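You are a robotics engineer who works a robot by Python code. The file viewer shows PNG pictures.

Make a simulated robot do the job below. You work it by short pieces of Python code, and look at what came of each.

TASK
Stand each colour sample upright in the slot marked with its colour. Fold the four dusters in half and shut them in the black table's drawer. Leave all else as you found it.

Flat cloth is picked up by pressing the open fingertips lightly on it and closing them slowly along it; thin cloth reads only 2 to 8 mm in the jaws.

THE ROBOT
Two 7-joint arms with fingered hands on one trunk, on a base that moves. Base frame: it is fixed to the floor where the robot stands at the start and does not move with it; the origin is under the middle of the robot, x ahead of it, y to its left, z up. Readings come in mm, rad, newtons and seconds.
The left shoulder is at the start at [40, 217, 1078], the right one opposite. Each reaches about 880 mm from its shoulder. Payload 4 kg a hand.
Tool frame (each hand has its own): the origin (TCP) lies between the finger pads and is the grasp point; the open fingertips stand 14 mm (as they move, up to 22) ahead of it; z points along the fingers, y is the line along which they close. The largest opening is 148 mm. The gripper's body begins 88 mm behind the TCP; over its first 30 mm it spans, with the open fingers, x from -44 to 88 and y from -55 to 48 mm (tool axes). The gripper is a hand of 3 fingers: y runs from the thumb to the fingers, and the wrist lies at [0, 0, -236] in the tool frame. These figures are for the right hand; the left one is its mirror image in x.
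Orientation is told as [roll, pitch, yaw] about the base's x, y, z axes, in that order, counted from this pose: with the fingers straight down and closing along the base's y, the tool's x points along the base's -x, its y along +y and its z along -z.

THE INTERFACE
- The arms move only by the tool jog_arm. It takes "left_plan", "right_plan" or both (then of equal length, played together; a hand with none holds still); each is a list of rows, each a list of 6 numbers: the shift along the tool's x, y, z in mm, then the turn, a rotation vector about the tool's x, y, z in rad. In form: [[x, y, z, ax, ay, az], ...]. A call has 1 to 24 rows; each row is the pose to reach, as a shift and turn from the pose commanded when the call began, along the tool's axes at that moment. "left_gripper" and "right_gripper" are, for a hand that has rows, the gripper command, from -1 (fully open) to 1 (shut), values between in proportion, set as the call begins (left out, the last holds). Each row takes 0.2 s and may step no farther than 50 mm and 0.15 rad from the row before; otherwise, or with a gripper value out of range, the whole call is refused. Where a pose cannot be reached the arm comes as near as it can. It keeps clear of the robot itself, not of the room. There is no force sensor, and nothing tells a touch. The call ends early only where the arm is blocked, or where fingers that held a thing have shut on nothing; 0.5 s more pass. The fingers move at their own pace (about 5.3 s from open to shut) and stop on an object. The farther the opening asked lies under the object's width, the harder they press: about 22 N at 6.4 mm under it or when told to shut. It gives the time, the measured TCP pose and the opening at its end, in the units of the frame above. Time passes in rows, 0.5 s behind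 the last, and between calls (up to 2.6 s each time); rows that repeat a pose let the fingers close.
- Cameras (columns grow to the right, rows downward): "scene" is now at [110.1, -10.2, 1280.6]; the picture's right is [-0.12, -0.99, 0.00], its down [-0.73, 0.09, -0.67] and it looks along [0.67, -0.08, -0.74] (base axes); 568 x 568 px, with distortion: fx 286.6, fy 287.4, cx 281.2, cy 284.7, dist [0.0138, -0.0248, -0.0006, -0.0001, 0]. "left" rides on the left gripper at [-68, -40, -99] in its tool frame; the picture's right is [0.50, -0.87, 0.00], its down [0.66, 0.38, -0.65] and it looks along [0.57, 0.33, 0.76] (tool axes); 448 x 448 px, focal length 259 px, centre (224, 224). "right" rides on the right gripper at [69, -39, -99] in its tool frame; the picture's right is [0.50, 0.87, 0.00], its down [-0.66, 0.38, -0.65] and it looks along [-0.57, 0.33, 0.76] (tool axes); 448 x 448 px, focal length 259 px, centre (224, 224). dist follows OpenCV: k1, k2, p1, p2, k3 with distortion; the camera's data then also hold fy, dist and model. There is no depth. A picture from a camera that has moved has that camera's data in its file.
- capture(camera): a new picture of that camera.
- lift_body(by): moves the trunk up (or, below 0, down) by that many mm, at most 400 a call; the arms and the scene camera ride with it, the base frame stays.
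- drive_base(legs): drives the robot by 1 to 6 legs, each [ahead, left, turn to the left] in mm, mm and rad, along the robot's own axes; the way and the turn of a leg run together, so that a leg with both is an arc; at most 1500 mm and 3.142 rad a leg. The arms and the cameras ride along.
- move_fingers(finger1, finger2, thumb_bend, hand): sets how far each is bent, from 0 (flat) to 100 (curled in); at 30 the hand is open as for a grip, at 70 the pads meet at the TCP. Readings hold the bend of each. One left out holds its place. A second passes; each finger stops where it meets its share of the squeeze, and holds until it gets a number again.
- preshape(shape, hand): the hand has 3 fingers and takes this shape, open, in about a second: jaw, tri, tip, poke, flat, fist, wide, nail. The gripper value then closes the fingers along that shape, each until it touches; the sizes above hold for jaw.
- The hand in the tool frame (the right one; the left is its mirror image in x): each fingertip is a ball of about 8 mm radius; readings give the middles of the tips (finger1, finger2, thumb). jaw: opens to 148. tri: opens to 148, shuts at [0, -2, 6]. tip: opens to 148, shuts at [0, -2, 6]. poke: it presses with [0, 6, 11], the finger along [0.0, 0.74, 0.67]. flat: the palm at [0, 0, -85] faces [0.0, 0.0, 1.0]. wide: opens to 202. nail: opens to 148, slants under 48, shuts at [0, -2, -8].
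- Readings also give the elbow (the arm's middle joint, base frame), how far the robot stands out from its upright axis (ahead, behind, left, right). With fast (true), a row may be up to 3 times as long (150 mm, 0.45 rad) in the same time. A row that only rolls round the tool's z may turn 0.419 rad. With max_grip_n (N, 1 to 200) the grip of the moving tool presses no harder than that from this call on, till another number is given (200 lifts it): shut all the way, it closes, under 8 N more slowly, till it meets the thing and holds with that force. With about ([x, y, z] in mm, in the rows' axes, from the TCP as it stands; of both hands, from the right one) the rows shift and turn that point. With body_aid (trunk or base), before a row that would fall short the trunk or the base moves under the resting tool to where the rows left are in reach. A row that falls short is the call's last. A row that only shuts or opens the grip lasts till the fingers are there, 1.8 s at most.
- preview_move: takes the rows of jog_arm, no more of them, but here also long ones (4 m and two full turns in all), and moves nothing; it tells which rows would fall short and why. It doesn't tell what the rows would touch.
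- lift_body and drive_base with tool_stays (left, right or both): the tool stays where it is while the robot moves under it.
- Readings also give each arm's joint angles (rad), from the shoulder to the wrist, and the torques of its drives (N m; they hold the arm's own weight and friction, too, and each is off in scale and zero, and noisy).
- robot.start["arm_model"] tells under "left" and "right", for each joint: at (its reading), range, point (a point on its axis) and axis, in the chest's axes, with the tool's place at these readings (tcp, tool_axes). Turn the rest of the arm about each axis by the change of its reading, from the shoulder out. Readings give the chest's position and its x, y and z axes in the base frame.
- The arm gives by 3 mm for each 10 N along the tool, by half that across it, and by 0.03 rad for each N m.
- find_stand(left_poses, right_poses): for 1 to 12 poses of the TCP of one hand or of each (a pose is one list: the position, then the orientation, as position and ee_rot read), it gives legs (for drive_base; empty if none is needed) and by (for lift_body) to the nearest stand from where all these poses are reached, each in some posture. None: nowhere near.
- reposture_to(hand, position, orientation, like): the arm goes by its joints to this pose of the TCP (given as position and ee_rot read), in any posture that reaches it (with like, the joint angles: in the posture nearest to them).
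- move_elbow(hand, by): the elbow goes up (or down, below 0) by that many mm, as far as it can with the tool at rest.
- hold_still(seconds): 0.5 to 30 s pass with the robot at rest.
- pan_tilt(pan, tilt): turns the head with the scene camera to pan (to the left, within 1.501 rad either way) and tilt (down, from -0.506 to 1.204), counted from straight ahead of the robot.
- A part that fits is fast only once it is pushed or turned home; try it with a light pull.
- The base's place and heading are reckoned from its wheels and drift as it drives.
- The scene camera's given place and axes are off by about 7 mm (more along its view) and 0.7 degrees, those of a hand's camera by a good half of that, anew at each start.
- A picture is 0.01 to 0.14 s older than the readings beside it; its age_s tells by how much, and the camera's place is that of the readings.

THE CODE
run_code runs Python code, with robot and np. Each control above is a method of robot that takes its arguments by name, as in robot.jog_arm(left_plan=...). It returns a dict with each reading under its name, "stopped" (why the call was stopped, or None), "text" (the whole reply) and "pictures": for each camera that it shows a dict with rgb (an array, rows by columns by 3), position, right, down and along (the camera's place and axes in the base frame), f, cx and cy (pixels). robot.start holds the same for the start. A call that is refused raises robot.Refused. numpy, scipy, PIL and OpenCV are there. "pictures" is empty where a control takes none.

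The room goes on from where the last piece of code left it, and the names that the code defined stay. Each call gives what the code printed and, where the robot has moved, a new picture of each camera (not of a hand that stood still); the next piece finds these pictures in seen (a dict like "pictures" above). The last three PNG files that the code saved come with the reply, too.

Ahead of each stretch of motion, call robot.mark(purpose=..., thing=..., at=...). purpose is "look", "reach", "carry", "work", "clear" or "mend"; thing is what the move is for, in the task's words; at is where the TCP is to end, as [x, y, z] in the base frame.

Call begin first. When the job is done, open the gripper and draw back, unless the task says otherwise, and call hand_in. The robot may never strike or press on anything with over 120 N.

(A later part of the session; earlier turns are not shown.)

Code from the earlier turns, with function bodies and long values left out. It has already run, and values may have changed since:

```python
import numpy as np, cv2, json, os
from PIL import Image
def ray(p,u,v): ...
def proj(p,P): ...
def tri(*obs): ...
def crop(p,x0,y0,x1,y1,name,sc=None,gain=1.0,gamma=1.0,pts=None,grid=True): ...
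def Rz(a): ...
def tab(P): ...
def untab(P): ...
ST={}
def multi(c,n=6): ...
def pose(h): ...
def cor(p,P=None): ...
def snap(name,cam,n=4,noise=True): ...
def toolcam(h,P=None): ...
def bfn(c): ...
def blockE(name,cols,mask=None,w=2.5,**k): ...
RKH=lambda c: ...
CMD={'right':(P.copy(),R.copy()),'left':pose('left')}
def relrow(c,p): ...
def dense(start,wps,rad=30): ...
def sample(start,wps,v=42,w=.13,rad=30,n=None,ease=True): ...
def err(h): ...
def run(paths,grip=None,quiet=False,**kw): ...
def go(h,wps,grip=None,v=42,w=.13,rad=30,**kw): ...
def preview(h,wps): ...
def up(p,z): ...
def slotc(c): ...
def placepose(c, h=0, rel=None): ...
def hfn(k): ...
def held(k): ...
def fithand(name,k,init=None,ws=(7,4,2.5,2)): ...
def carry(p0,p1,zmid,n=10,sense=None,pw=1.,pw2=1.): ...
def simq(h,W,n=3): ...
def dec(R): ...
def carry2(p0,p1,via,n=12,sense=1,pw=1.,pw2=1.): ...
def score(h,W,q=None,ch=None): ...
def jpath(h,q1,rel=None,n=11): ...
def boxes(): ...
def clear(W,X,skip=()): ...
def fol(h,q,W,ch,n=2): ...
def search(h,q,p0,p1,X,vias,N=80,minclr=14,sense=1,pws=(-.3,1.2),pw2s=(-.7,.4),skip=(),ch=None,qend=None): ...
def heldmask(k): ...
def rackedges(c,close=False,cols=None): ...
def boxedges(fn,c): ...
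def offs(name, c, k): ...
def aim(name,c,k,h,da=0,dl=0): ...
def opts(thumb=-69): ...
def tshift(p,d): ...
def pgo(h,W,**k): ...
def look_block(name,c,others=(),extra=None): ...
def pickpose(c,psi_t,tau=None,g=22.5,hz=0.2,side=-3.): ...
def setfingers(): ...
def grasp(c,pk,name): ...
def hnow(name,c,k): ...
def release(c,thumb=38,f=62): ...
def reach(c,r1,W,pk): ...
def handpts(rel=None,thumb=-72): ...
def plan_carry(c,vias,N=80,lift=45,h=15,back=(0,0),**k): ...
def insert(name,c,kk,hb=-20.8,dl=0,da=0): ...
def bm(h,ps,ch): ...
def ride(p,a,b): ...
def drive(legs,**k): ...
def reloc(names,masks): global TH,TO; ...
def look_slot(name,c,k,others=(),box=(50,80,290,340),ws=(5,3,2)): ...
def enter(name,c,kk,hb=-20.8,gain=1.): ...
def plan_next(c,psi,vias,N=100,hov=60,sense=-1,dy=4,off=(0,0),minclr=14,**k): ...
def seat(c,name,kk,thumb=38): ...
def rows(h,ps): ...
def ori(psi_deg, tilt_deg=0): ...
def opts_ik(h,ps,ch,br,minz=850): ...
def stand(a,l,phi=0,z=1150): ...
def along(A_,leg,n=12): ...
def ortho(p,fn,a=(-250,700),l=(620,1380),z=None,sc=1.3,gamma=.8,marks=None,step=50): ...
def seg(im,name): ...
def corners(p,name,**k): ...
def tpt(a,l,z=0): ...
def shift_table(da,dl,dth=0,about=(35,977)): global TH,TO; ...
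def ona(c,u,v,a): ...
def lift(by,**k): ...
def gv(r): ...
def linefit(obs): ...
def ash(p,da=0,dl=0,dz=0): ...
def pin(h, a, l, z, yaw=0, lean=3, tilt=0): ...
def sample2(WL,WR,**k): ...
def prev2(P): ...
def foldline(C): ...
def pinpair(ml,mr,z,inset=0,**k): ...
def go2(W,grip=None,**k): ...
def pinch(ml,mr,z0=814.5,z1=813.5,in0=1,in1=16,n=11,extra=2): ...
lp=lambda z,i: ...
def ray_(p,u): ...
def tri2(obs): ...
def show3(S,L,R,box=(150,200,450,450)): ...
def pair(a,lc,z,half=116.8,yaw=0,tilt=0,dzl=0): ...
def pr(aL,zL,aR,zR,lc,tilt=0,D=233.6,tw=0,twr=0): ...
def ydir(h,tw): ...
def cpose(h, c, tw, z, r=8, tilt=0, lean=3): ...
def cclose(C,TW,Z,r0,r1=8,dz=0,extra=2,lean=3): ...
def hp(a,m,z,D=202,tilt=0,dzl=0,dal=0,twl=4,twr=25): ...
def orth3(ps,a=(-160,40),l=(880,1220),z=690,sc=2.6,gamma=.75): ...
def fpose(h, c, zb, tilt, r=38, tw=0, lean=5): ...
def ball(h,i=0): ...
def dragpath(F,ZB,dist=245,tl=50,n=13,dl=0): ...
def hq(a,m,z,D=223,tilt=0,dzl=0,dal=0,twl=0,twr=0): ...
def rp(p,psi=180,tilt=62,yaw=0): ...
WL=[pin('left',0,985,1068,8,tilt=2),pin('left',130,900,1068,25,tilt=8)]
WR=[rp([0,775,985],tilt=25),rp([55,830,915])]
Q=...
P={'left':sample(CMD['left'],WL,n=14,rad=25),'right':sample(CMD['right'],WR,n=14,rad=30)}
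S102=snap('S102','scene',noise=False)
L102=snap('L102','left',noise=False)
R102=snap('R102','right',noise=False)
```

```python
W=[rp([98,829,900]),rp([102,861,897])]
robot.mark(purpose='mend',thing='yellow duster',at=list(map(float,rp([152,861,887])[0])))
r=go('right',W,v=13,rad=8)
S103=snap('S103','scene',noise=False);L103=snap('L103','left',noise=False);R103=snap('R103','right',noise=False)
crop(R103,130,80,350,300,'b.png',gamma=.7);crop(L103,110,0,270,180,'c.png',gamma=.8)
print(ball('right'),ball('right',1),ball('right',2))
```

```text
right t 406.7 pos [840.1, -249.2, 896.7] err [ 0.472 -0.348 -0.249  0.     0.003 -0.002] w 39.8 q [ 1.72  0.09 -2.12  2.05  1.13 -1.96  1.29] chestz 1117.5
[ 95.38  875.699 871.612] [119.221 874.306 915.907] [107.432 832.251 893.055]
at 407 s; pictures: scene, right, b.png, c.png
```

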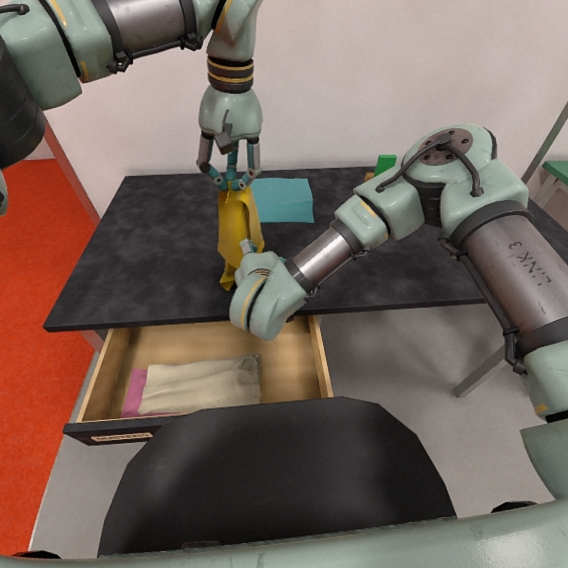

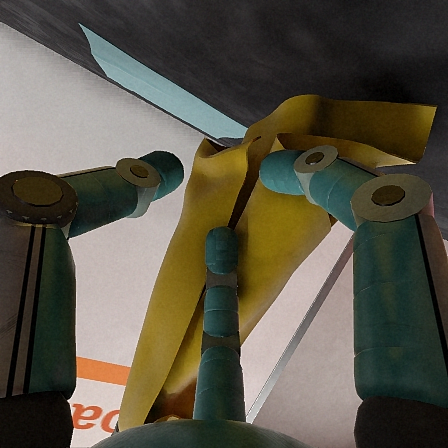

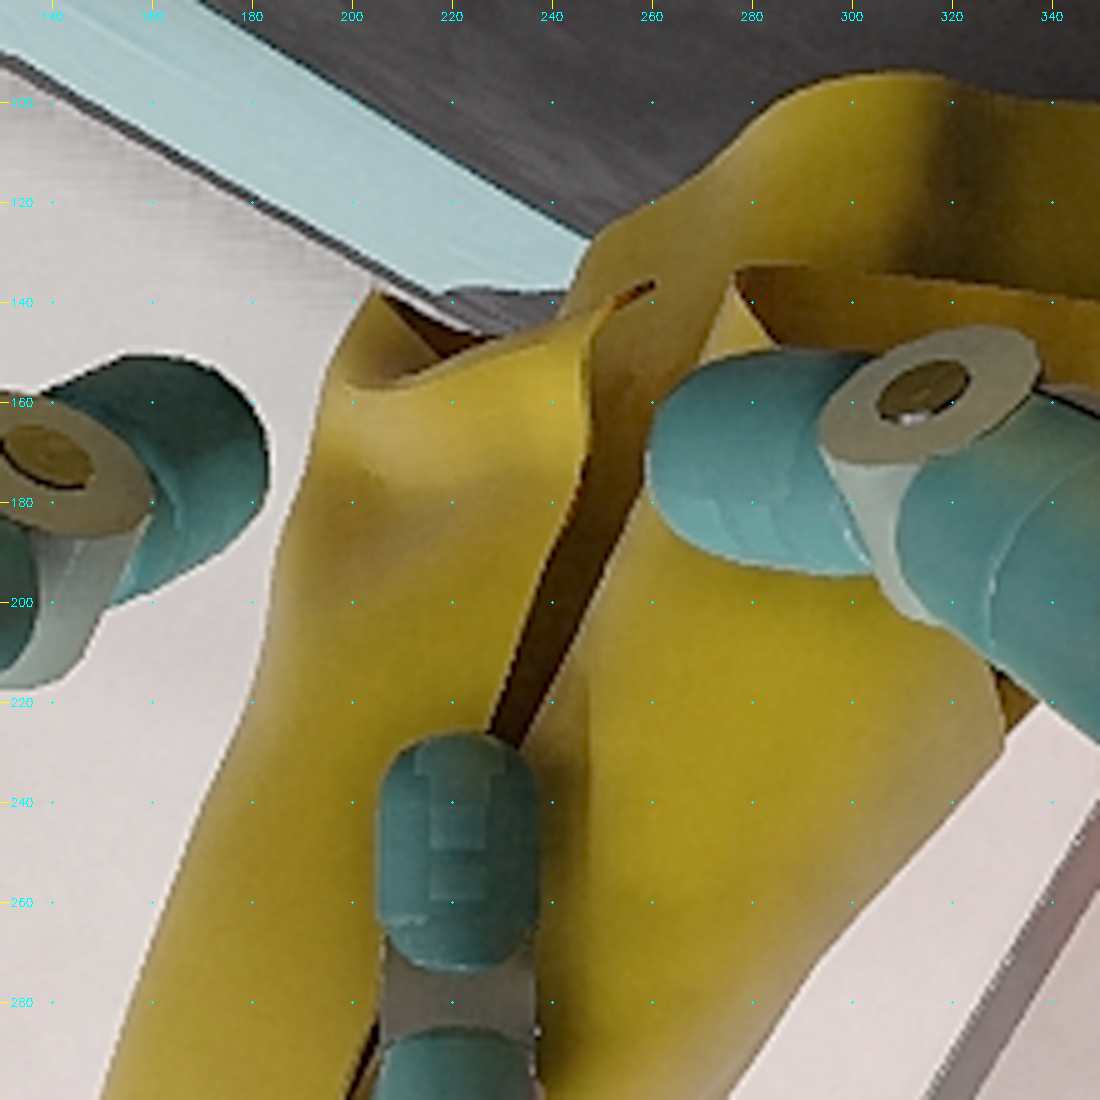

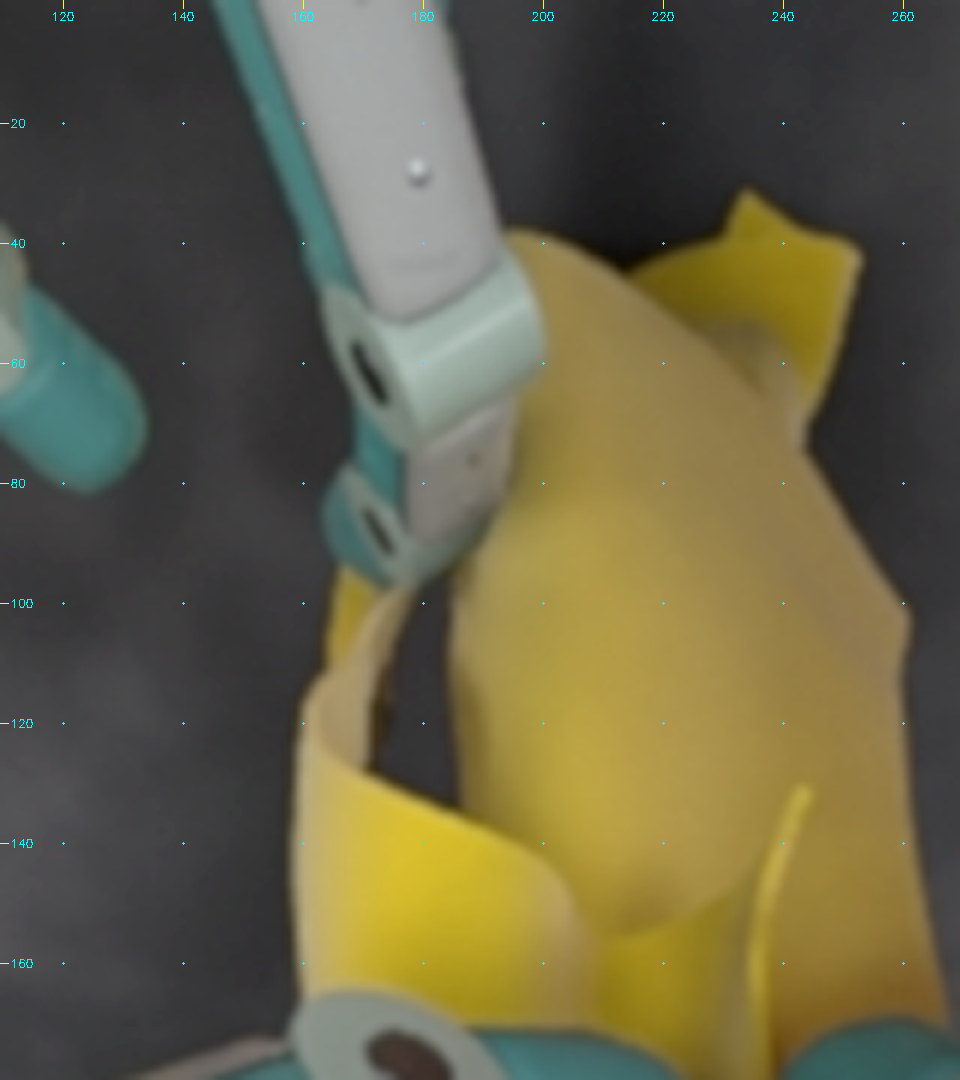

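```python
S104=snap('S104','scene',noise=False);L104=snap('L104','left',noise=False);R104=snap('R104','right',noise=False)
show3(S104,L104,R104)
crop(R104,150,40,350,260,'c.png',gamma=.8)
for h in ('left','right'): print(h,tab(pose(h)[0]),[np.round(ball(h,i)) for i in range(3)],ST[h+'_bend'])
```

```text
left [ 129.691  900.227 1068.2  ] [array([ 121.,  895., 1064.]), array([ 135.,  904., 1069.]), array([ 122.,  918., 1063.])] [71.0, 73.0, 65.0]
right [101.558 860.652 896.7  ] [array([ 95., 876., 872.]), array([119., 874., 916.]), array([107., 832., 893.])] [59.0, 59.0, 59.0]
at 407 s; pictures: a.png, b.png, c.png
```

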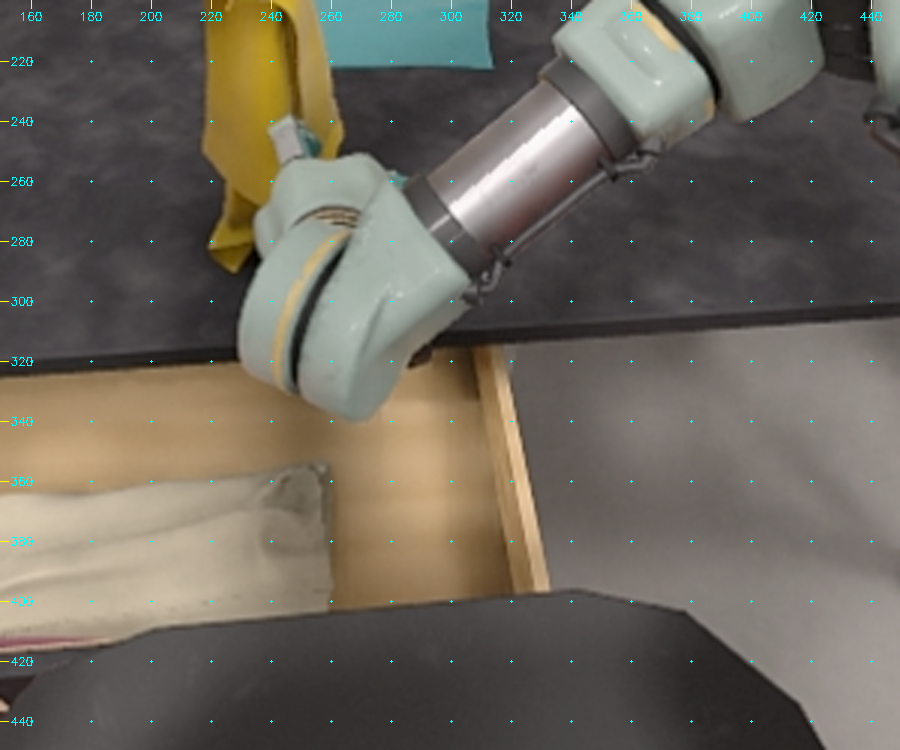

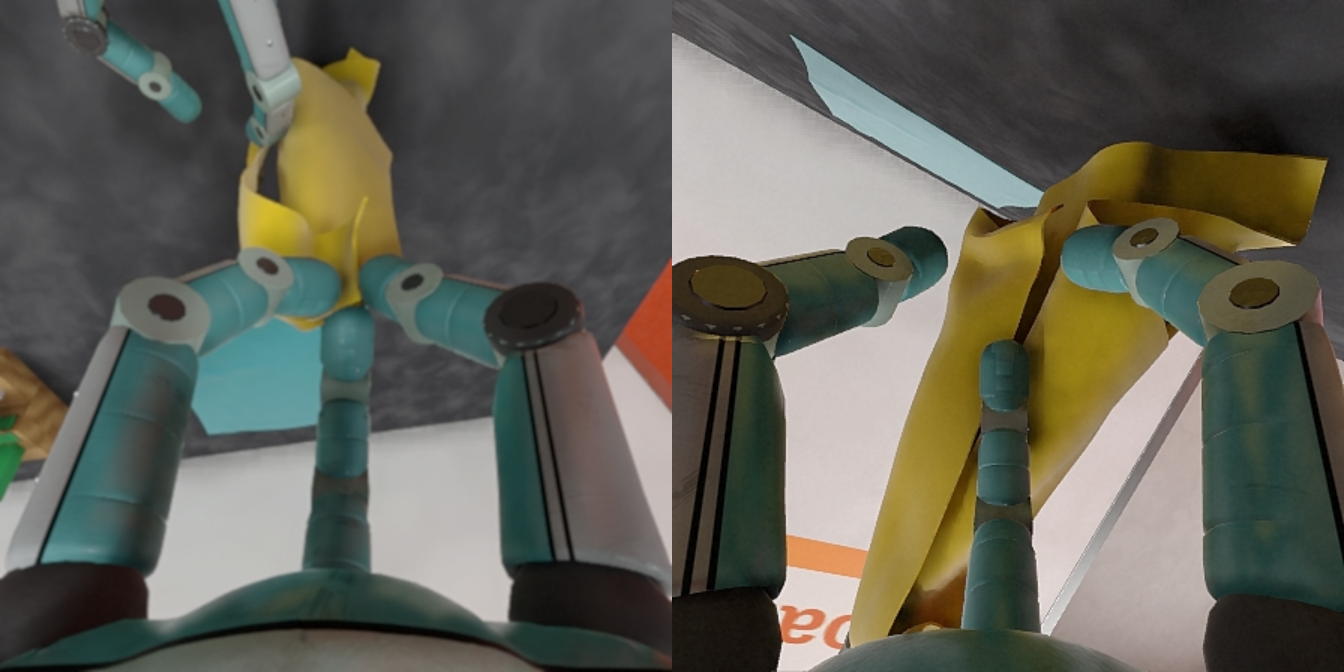

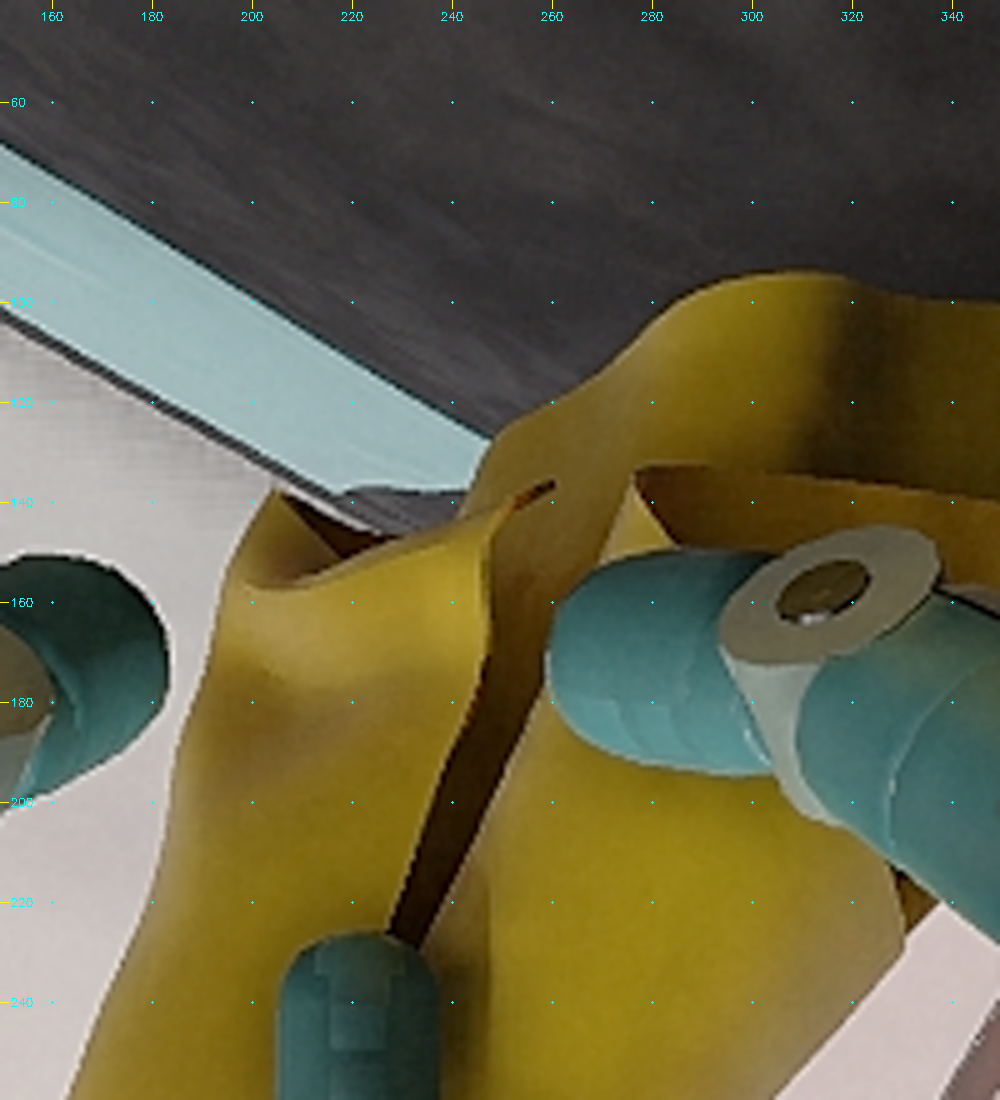

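```python
crop(L104,130,20,290,180,'a.png',gamma=.8)
crop(S104,190,100,330,300,'b.png',gamma=.8)
def epi(p1,u,v,p2,zs):
    o,d=ray(cor(p1),u,v)
    for s in zs:
        X=o+d*s;print(s,np.round(tab(X)),np.round(proj(cor(p2),X),1))
epi(R104,260,136,L104,[140,150,160,170,180,190,200])
print();epi(R104,247,158,L104,[140,150,160,170,180,190,200])
print();epi(R104,247,172,L104,[140,150,160,170,180,190,200])
print();epi(R104,230,224,L104,[140,150,160,170,180,190,200])
```

```text
140 [117. 868. 858.] [164.5  64.3]
150 [126. 871. 856.] [169.7  73.5]
160 [136. 874. 854.] [174.6  82.2]
170 [145. 877. 852.] [179.1  90.4]
180 [154. 880. 850.] [183.4  98.1]
190 [164. 883. 847.] [187.5 105.3]
200 [173. 886. 845.] [191.4 112.2]

140 [119. 868. 870.] [164.3  70.7]
150 [129. 871. 869.] [169.6  80.4]
160 [138. 873. 868.] [174.6  89.6]
170 [148. 876. 867.] [179.3  98.2]
180 [157. 879. 865.] [183.7 106.4]
190 [167. 882. 864.] [188.  114.2]
200 [176. 885. 863.] [192.  121.5]

140 [119. 871. 876.] [167.4  71.8]
150 [128. 874. 876.] [172.9  81.8]
160 [138. 877. 875.] [178.1  91.2]
170 [147. 880. 874.] [183.  100.1]
180 [157. 884. 874.] [187.7 108.5]
190 [166. 887. 873.] [192.1 116.5]
200 [176. 890. 872.] [196.3 124. ]

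140 [117. 875. 905.] [170.   78.8]
150 [126. 878. 907.] [176.2  90. ]
160 [135. 882. 908.] [182.1 100.7]
170 [144. 885. 909.] [187.7 110.9]
180 [154. 889. 910.] [193.  120.6]
190 [163. 892. 912.] [198.1 129.8]
200 [172. 896. 913.] [202.9 138.6]
at 407 s; pictures: a.png, b.png
```

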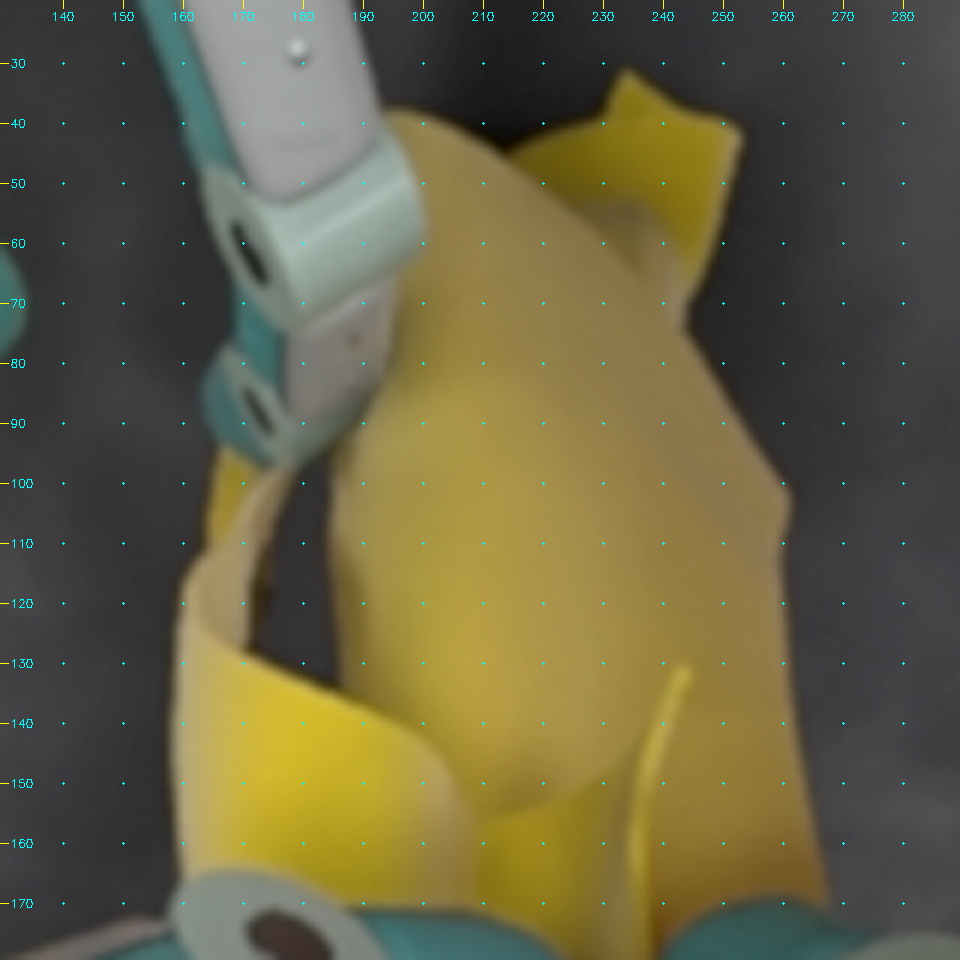

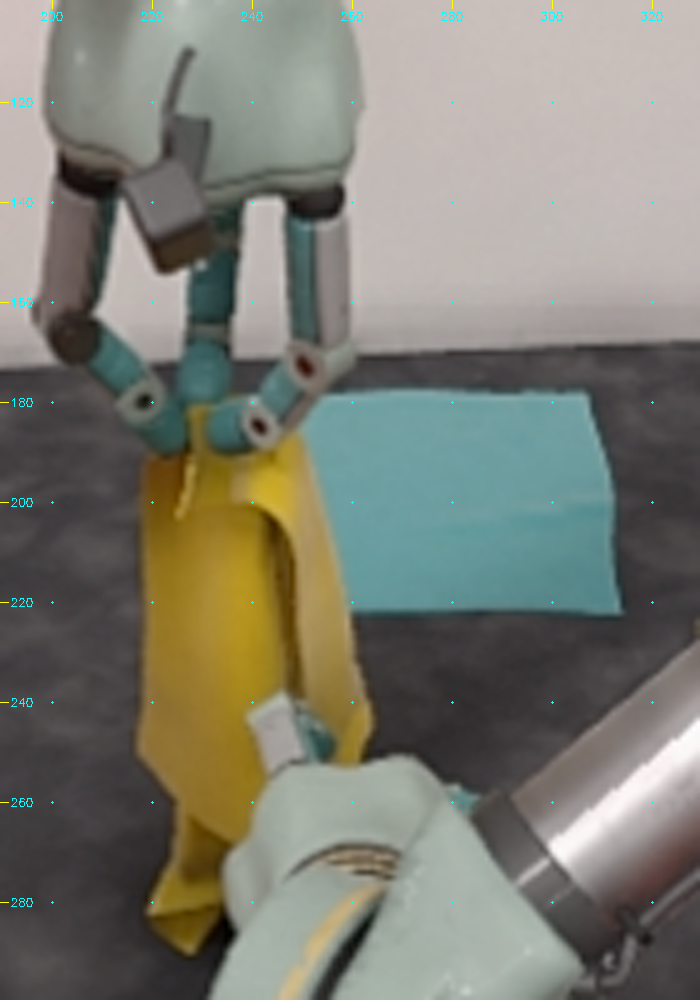

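```python
names=[k for k in globals() if k[0] in 'SLR' and k[1:].isdigit() and int(k[1:])>=98];print(sorted(names))
def row(ps,box,sc):
    return np.hstack([cv2.resize(np.ascontiguousarray(p['rgb'][box[1]:box[3],box[0]:box[2]]),None,fx=sc,fy=sc,interpolation=cv2.INTER_CUBIC) for p in ps])
Ls=[globals()[k] for k in ('L101','L102','L104') if k in globals()]
Rs=[globals()[k] for k in ('R101','R102','R104') if k in globals()]
Image.fromarray(row(Ls,(130,20,290,190),3)).save('a.png')
Image.fromarray(row(Rs,(130,40,400,330),2)).save('b.png')
for p in Rs: print(tab(p['tool'][0]))
for p in Ls: print(tab(p['tool'][0]))
```

```text
['L100', 'L101', 'L102', 'L103', 'L104', 'L98', 'L99', 'R101', 'R102', 'R103', 'R104', 'S100', 'S101', 'S102', 'S103', 'S104']
[  -7.25   785.086 1018.8  ]
[ 54.909 829.707 915.5  ]
[101.558 860.652 896.7  ]
[  -6.636  997.579 1018.8  ]
[ 129.644  899.83  1068.2  ]
[ 129.691  900.227 1068.2  ]
at 407 s; pictures: a.png, b.png
```

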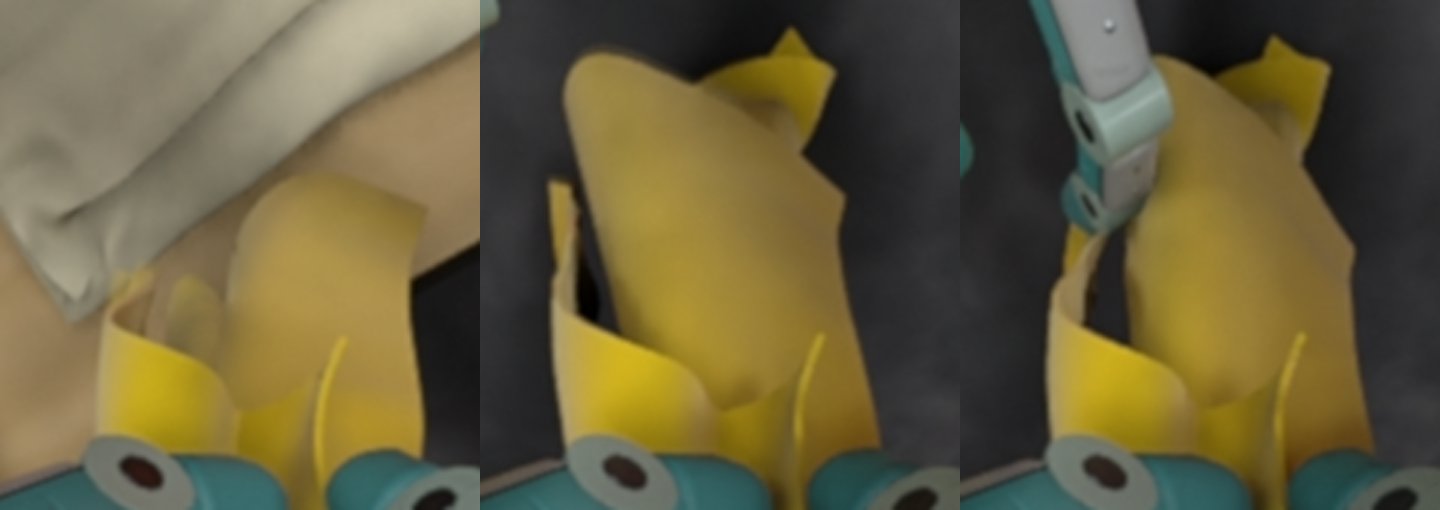

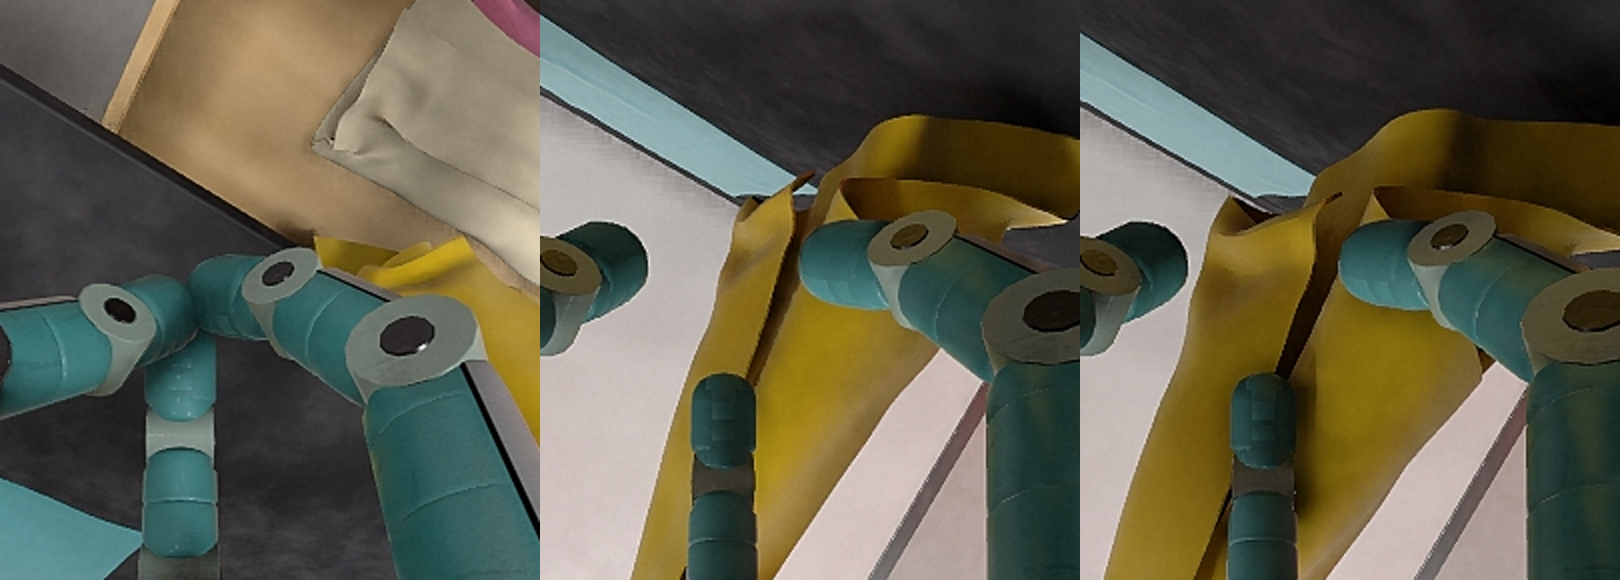

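```python
for z,tl in ((1120,8),(1120,14),(1125,20)):
    print(z,tl,score('left',[pin('left',130,900,z,25,tilt=tl)]))
for yw in (0,20,35):
    print(yw,score('right',[rp([105,862,945],tilt=75,yaw=yw),rp([150,870,940],tilt=75,yaw=yw)]))
```

```text
1120 8 {'err': np.float64(0.0), 'q2max': np.float64(0.05), 'marg': np.float64(0.45), 'q6': (np.float64(2.17), np.float64(2.17)), 'end': array([ 2.09,  0.05, -1.8 ,  0.9 , -1.96,  2.17,  2.07]), 'elbz': 1292}
1120 14 {'err': np.float64(0.0), 'q2max': np.float64(0.08), 'marg': np.float64(0.48), 'q6': (np.float64(2.11), np.float64(2.11)), 'end': array([ 2.1 ,  0.08, -1.78,  1.05, -2.01,  2.11,  2.21]), 'elbz': 1297}
1125 20 {'err': np.float64(0.0), 'q2max': np.float64(0.09), 'marg': np.float64(0.5), 'q6': (np.float64(2.07), np.float64(2.07)), 'end': array([ 2.12,  0.09, -1.77,  1.16, -2.07,  2.07,  2.31]), 'elbz': 1304}
0 {'err': np.float64(0.0), 'q2max': np.float64(0.06), 'marg': np.float64(0.38), 'q6': (np.float64(-2.21), np.float64(-1.97)), 'end': array([ 1.74,  0.05, -2.18,  1.91,  0.97, -1.97,  1.31]), 'elbz': 1163}
20 {'err': np.float64(0.0), 'q2max': np.float64(0.27), 'marg': np.float64(0.28), 'q6': (np.float64(-1.7), np.float64(-1.5)), 'end': array([ 1.79,  0.23, -2.28,  2.01,  0.44, -1.5 ,  1.08]), 'elbz': 1174}
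35 {'err': np.float64(0.0), 'q2max': np.float64(0.41), 'marg': np.float64(0.24), 'q6': (np.float64(-1.24), np.float64(-1.08)), 'end': array([ 1.81,  0.37, -2.33,  1.98,  0.02, -1.08,  0.97]), 'elbz': 1180}
at 407 s; pictures: none, as the robot has not moved
```

```python
robot.mark(purpose='mend',thing='yellow duster',at=untab([103,856,953]).tolist())
go2([{'left':pin('left',130,900,1123,25,tilt=8),'right':rp([103,856,953],tilt=72,yaw=18)}],v=30)
S105=snap('S105','scene',noise=False);L105=snap('L105','left',noise=False);R105=snap('R105','right',noise=False)
show3(S105,L105,R105,box=(150,80,400,330))
crop(L105,130,20,290,180,'c.png',gamma=.8)
for h in ('left','right'): print(h,tab(pose(h)[0]),[np.round(ball(h,i)) for i in range(3)],ST[h+'_bend'])
```

```text
left t 408.6 pos [864.2, -207.6, 1123.3] err [ 0.013  0.918 -0.35   0.001  0.004  0.004] w 6.2 q [ 2.1   0.05 -1.8   0.92 -1.95  2.18  2.07] chestz 1115.3
right t 408.6 pos [841.4, -254.2, 952.9] err [ 0.356 -0.215 -0.773 -0.001  0.004 -0.001] w 39.8 q [ 1.82  0.28 -2.21  2.23  0.65 -1.71  1.1 ] chestz 1115.3
left [ 130.369  899.14  1123.3  ] [array([ 122.,  894., 1119.]), array([ 135.,  903., 1124.]), array([ 123.,  917., 1118.])] [71.0, 73.0, 65.0]
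right [102.263 855.534 952.9  ] [array([ 96., 869., 927.]), array([111., 873., 975.]), array([117., 831., 950.])] [59.0, 59.0, 59.0]
at 411 s; pictures: scene, right, left, a.png, b.png, c.png
```

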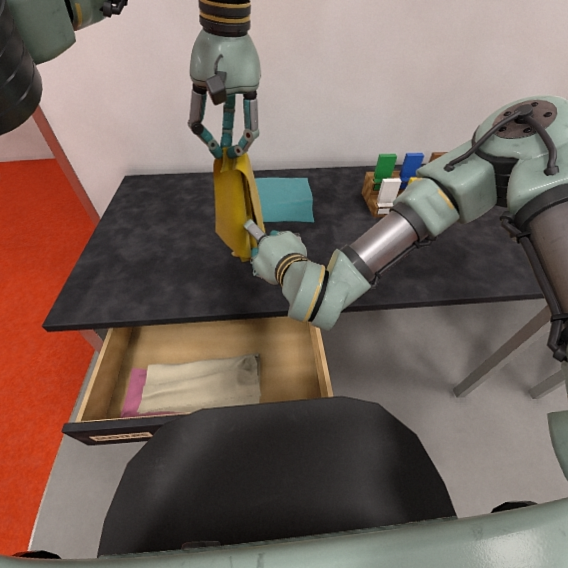

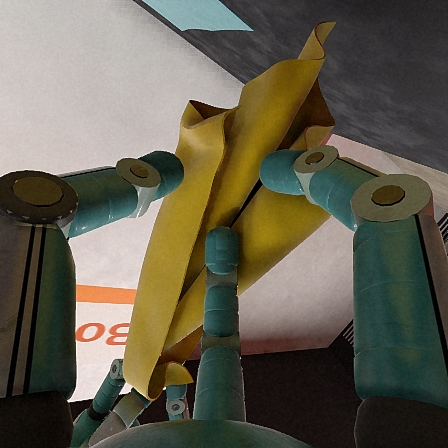

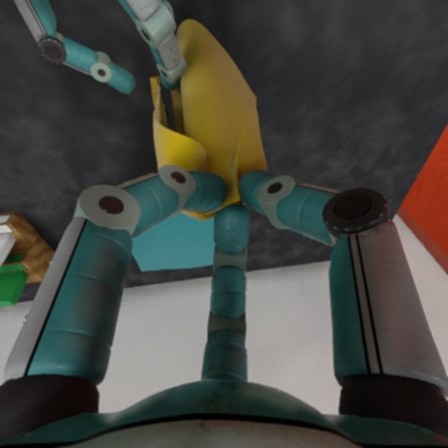

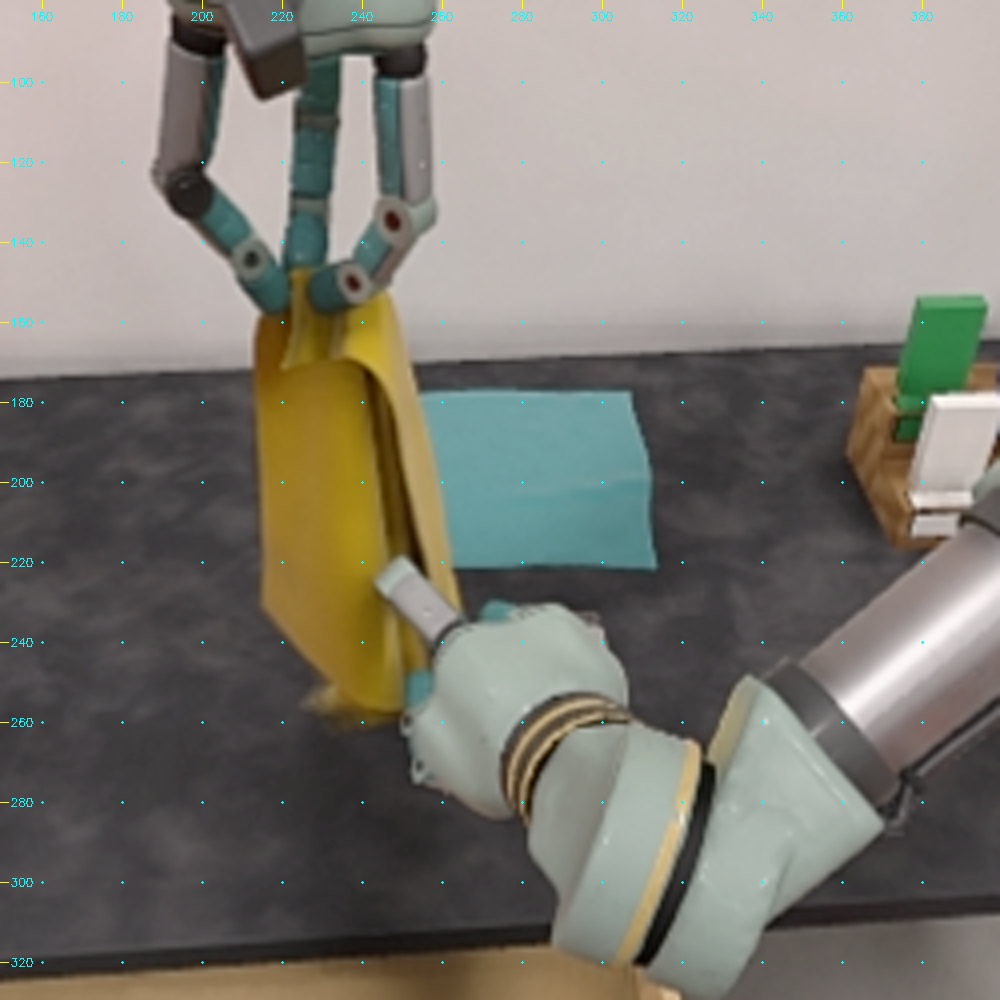

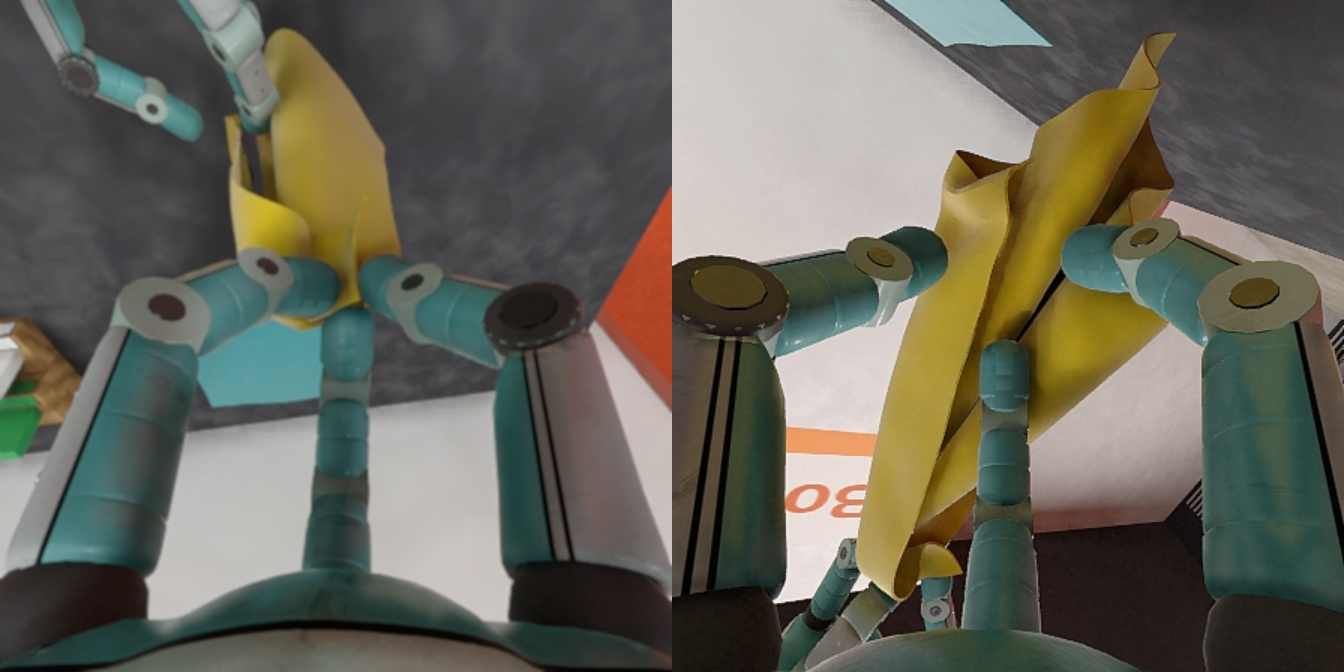

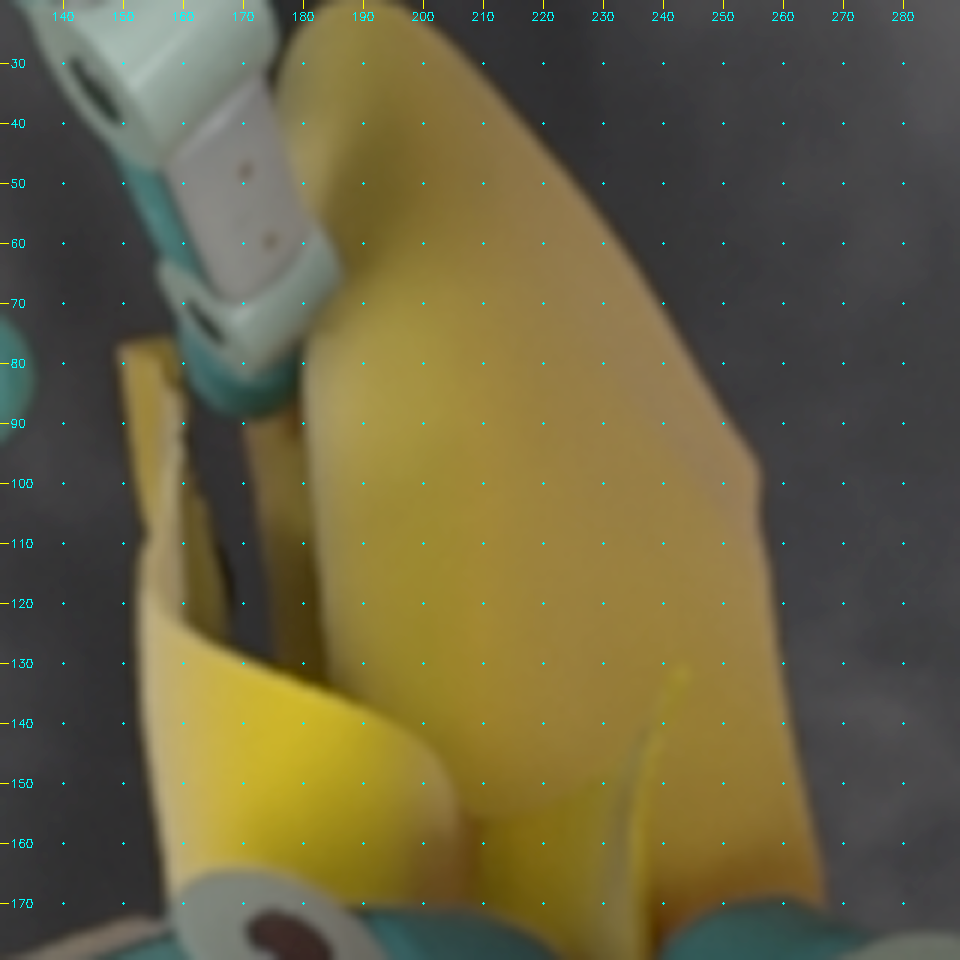

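```python
L106=snap('L106','left',noise=False);R106=snap('R106','right',noise=False)
crop(R106,150,70,310,250,'a.png',gamma=.7)
for u,v in ((235,109),(225,118),(225,140),(205,225),(185,125),(191,101)):
    print(u,v);epi(R106,u,v,L106,[140,150,160,170,180,190,200,215])
```

```text
235 109
140 [130. 854. 912.] [155.2  79.4]
150 [139. 859. 911.] [161.9  87.5]
160 [148. 864. 911.] [168.2  95.3]
170 [156. 868. 910.] [174.3 102.7]
180 [165. 873. 909.] [180.1 109.7]
190 [174. 878. 908.] [185.6 116.4]
200 [183. 882. 908.] [190.8 122.8]
215 [196. 890. 907.] [198.3 131.9]
225 118
140 [131. 852. 918.] [153.3  83.1]
150 [140. 857. 918.] [160.   91.5]
160 [149. 861. 918.] [166.4  99.5]
170 [158. 866. 917.] [172.4 107.1]
180 [167. 871. 917.] [178.2 114.4]
190 [176. 875. 917.] [183.7 121.4]
200 [185. 880. 916.] [189. 128.]
215 [198. 887. 916.] [196.5 137.4]
225 140
140 [129. 857. 927.] [156.4  83.1]
150 [138. 862. 928.] [163.5  91.8]
160 [147. 866. 928.] [170.2 100.1]
170 [155. 871. 928.] [176.6 108.1]
180 [164. 876. 929.] [182.7 115.6]
190 [173. 881. 929.] [188.6 122.9]
200 [181. 886. 929.] [194.2 129.8]
215 [194. 893. 930.] [202.2 139.7]
205 225
140 [116. 862. 971.] [155.7  83.2]
150 [124. 868. 974.] [164.1  93.5]
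160 [131. 873. 977.] [172.2 103.5]
170 [139. 878. 981.] [180.  113.2]
180 [147. 884. 984.] [187.6 122.7]
190 [155. 889. 988.] [195.  131.8]
200 [162. 894. 991.] [202.2 140.7]
215 [174. 902. 996.] [212.5 153.6]
185 125
140 [138. 838. 931.] [139.7  96. ]
150 [147. 841. 931.] [145.9 105.1]
160 [157. 845. 932.] [151.7 113.9]
170 [166. 848. 932.] [157.4 122.2]
180 [175. 852. 933.] [162.7 130.1]
190 [185. 855. 933.] [167.9 137.7]
200 [194. 859. 934.] [172.8 145. ]
215 [208. 864. 935.] [179.7 155.3]
191 101
140 [139. 836. 919.] [139.2  93. ]
150 [148. 839. 919.] [145.2 101.7]
160 [158. 842. 919.] [150.9 110. ]
170 [167. 846. 919.] [156.3 117.9]
180 [176. 849. 918.] [161.4 125.4]
190 [186. 853. 918.] [166.3 132.6]
200 [195. 856. 918.] [171.  139.4]
215 [209. 861. 918.] [177.6 149.1]
at 411 s; pictures: a.png
```

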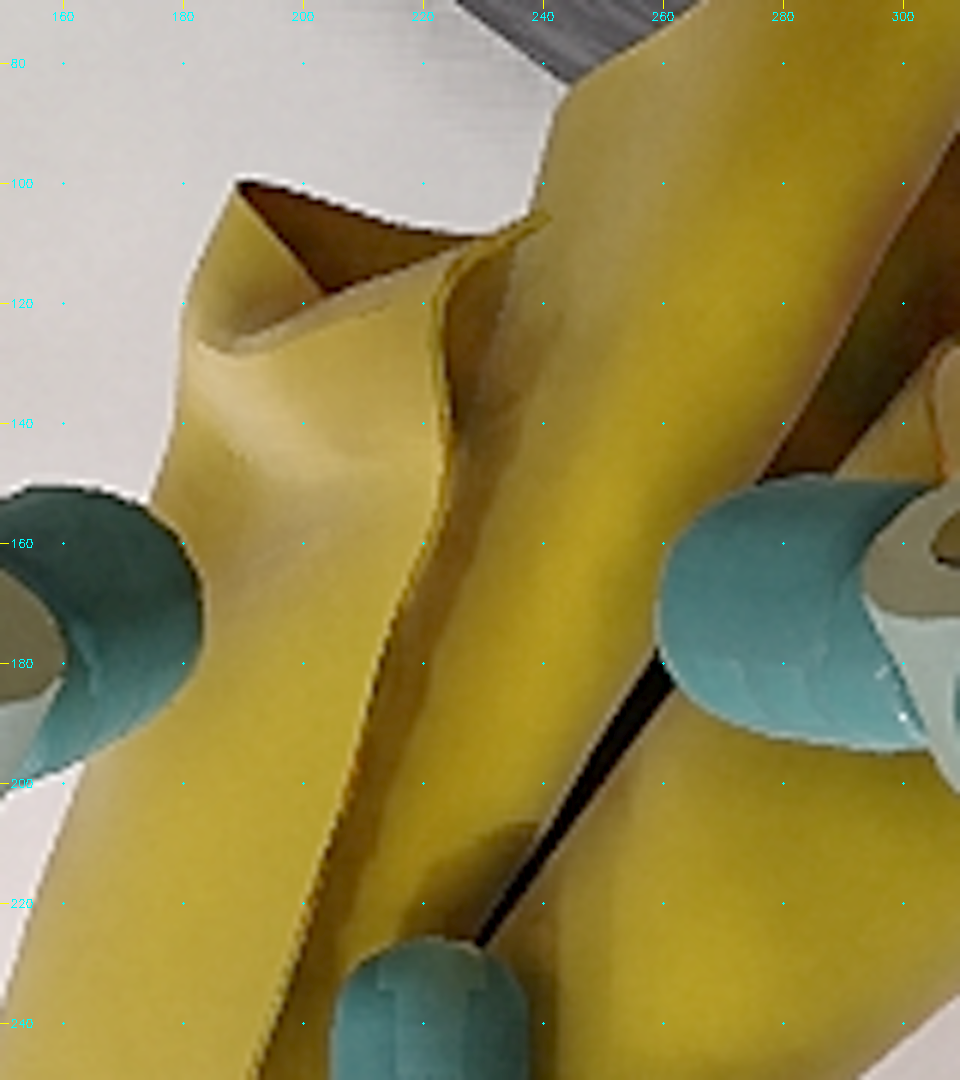

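```python
robot.mark(purpose='reach',thing='yellow duster',at=untab([142,856,945]).tolist())
go('right',[rp([122,858,950],tilt=72,yaw=16),rp([142,856,945],tilt=72,yaw=10)],v=16,rad=10)
S107=snap('S107','scene',noise=False);L107=snap('L107','left',noise=False);R107=snap('R107','right',noise=False)
crop(R107,130,70,330,290,'a.png',gamma=.7)
crop(L107,100,20,290,190,'c.png',gamma=.8)
for h in ('right',): print(h,tab(pose(h)[0]),[np.round(ball(h,i)) for i in range(3)],ST[h+'_bend'])
```

```text
right t 411.8 pos [879.8, -248.9, 945.3] err [-0.003  0.462 -0.962 -0.003  0.006 -0.   ] w 39.8 q [ 1.8   0.21 -2.18  2.06  0.76 -1.74  1.12] chestz 1115.3
right [141.02  856.296 945.3  ] [array([137., 871., 920.]), array([153., 872., 967.]), array([152., 829., 943.])] [59.0, 59.0, 59.0]
at 415 s; pictures: scene, right, a.png, c.png
```

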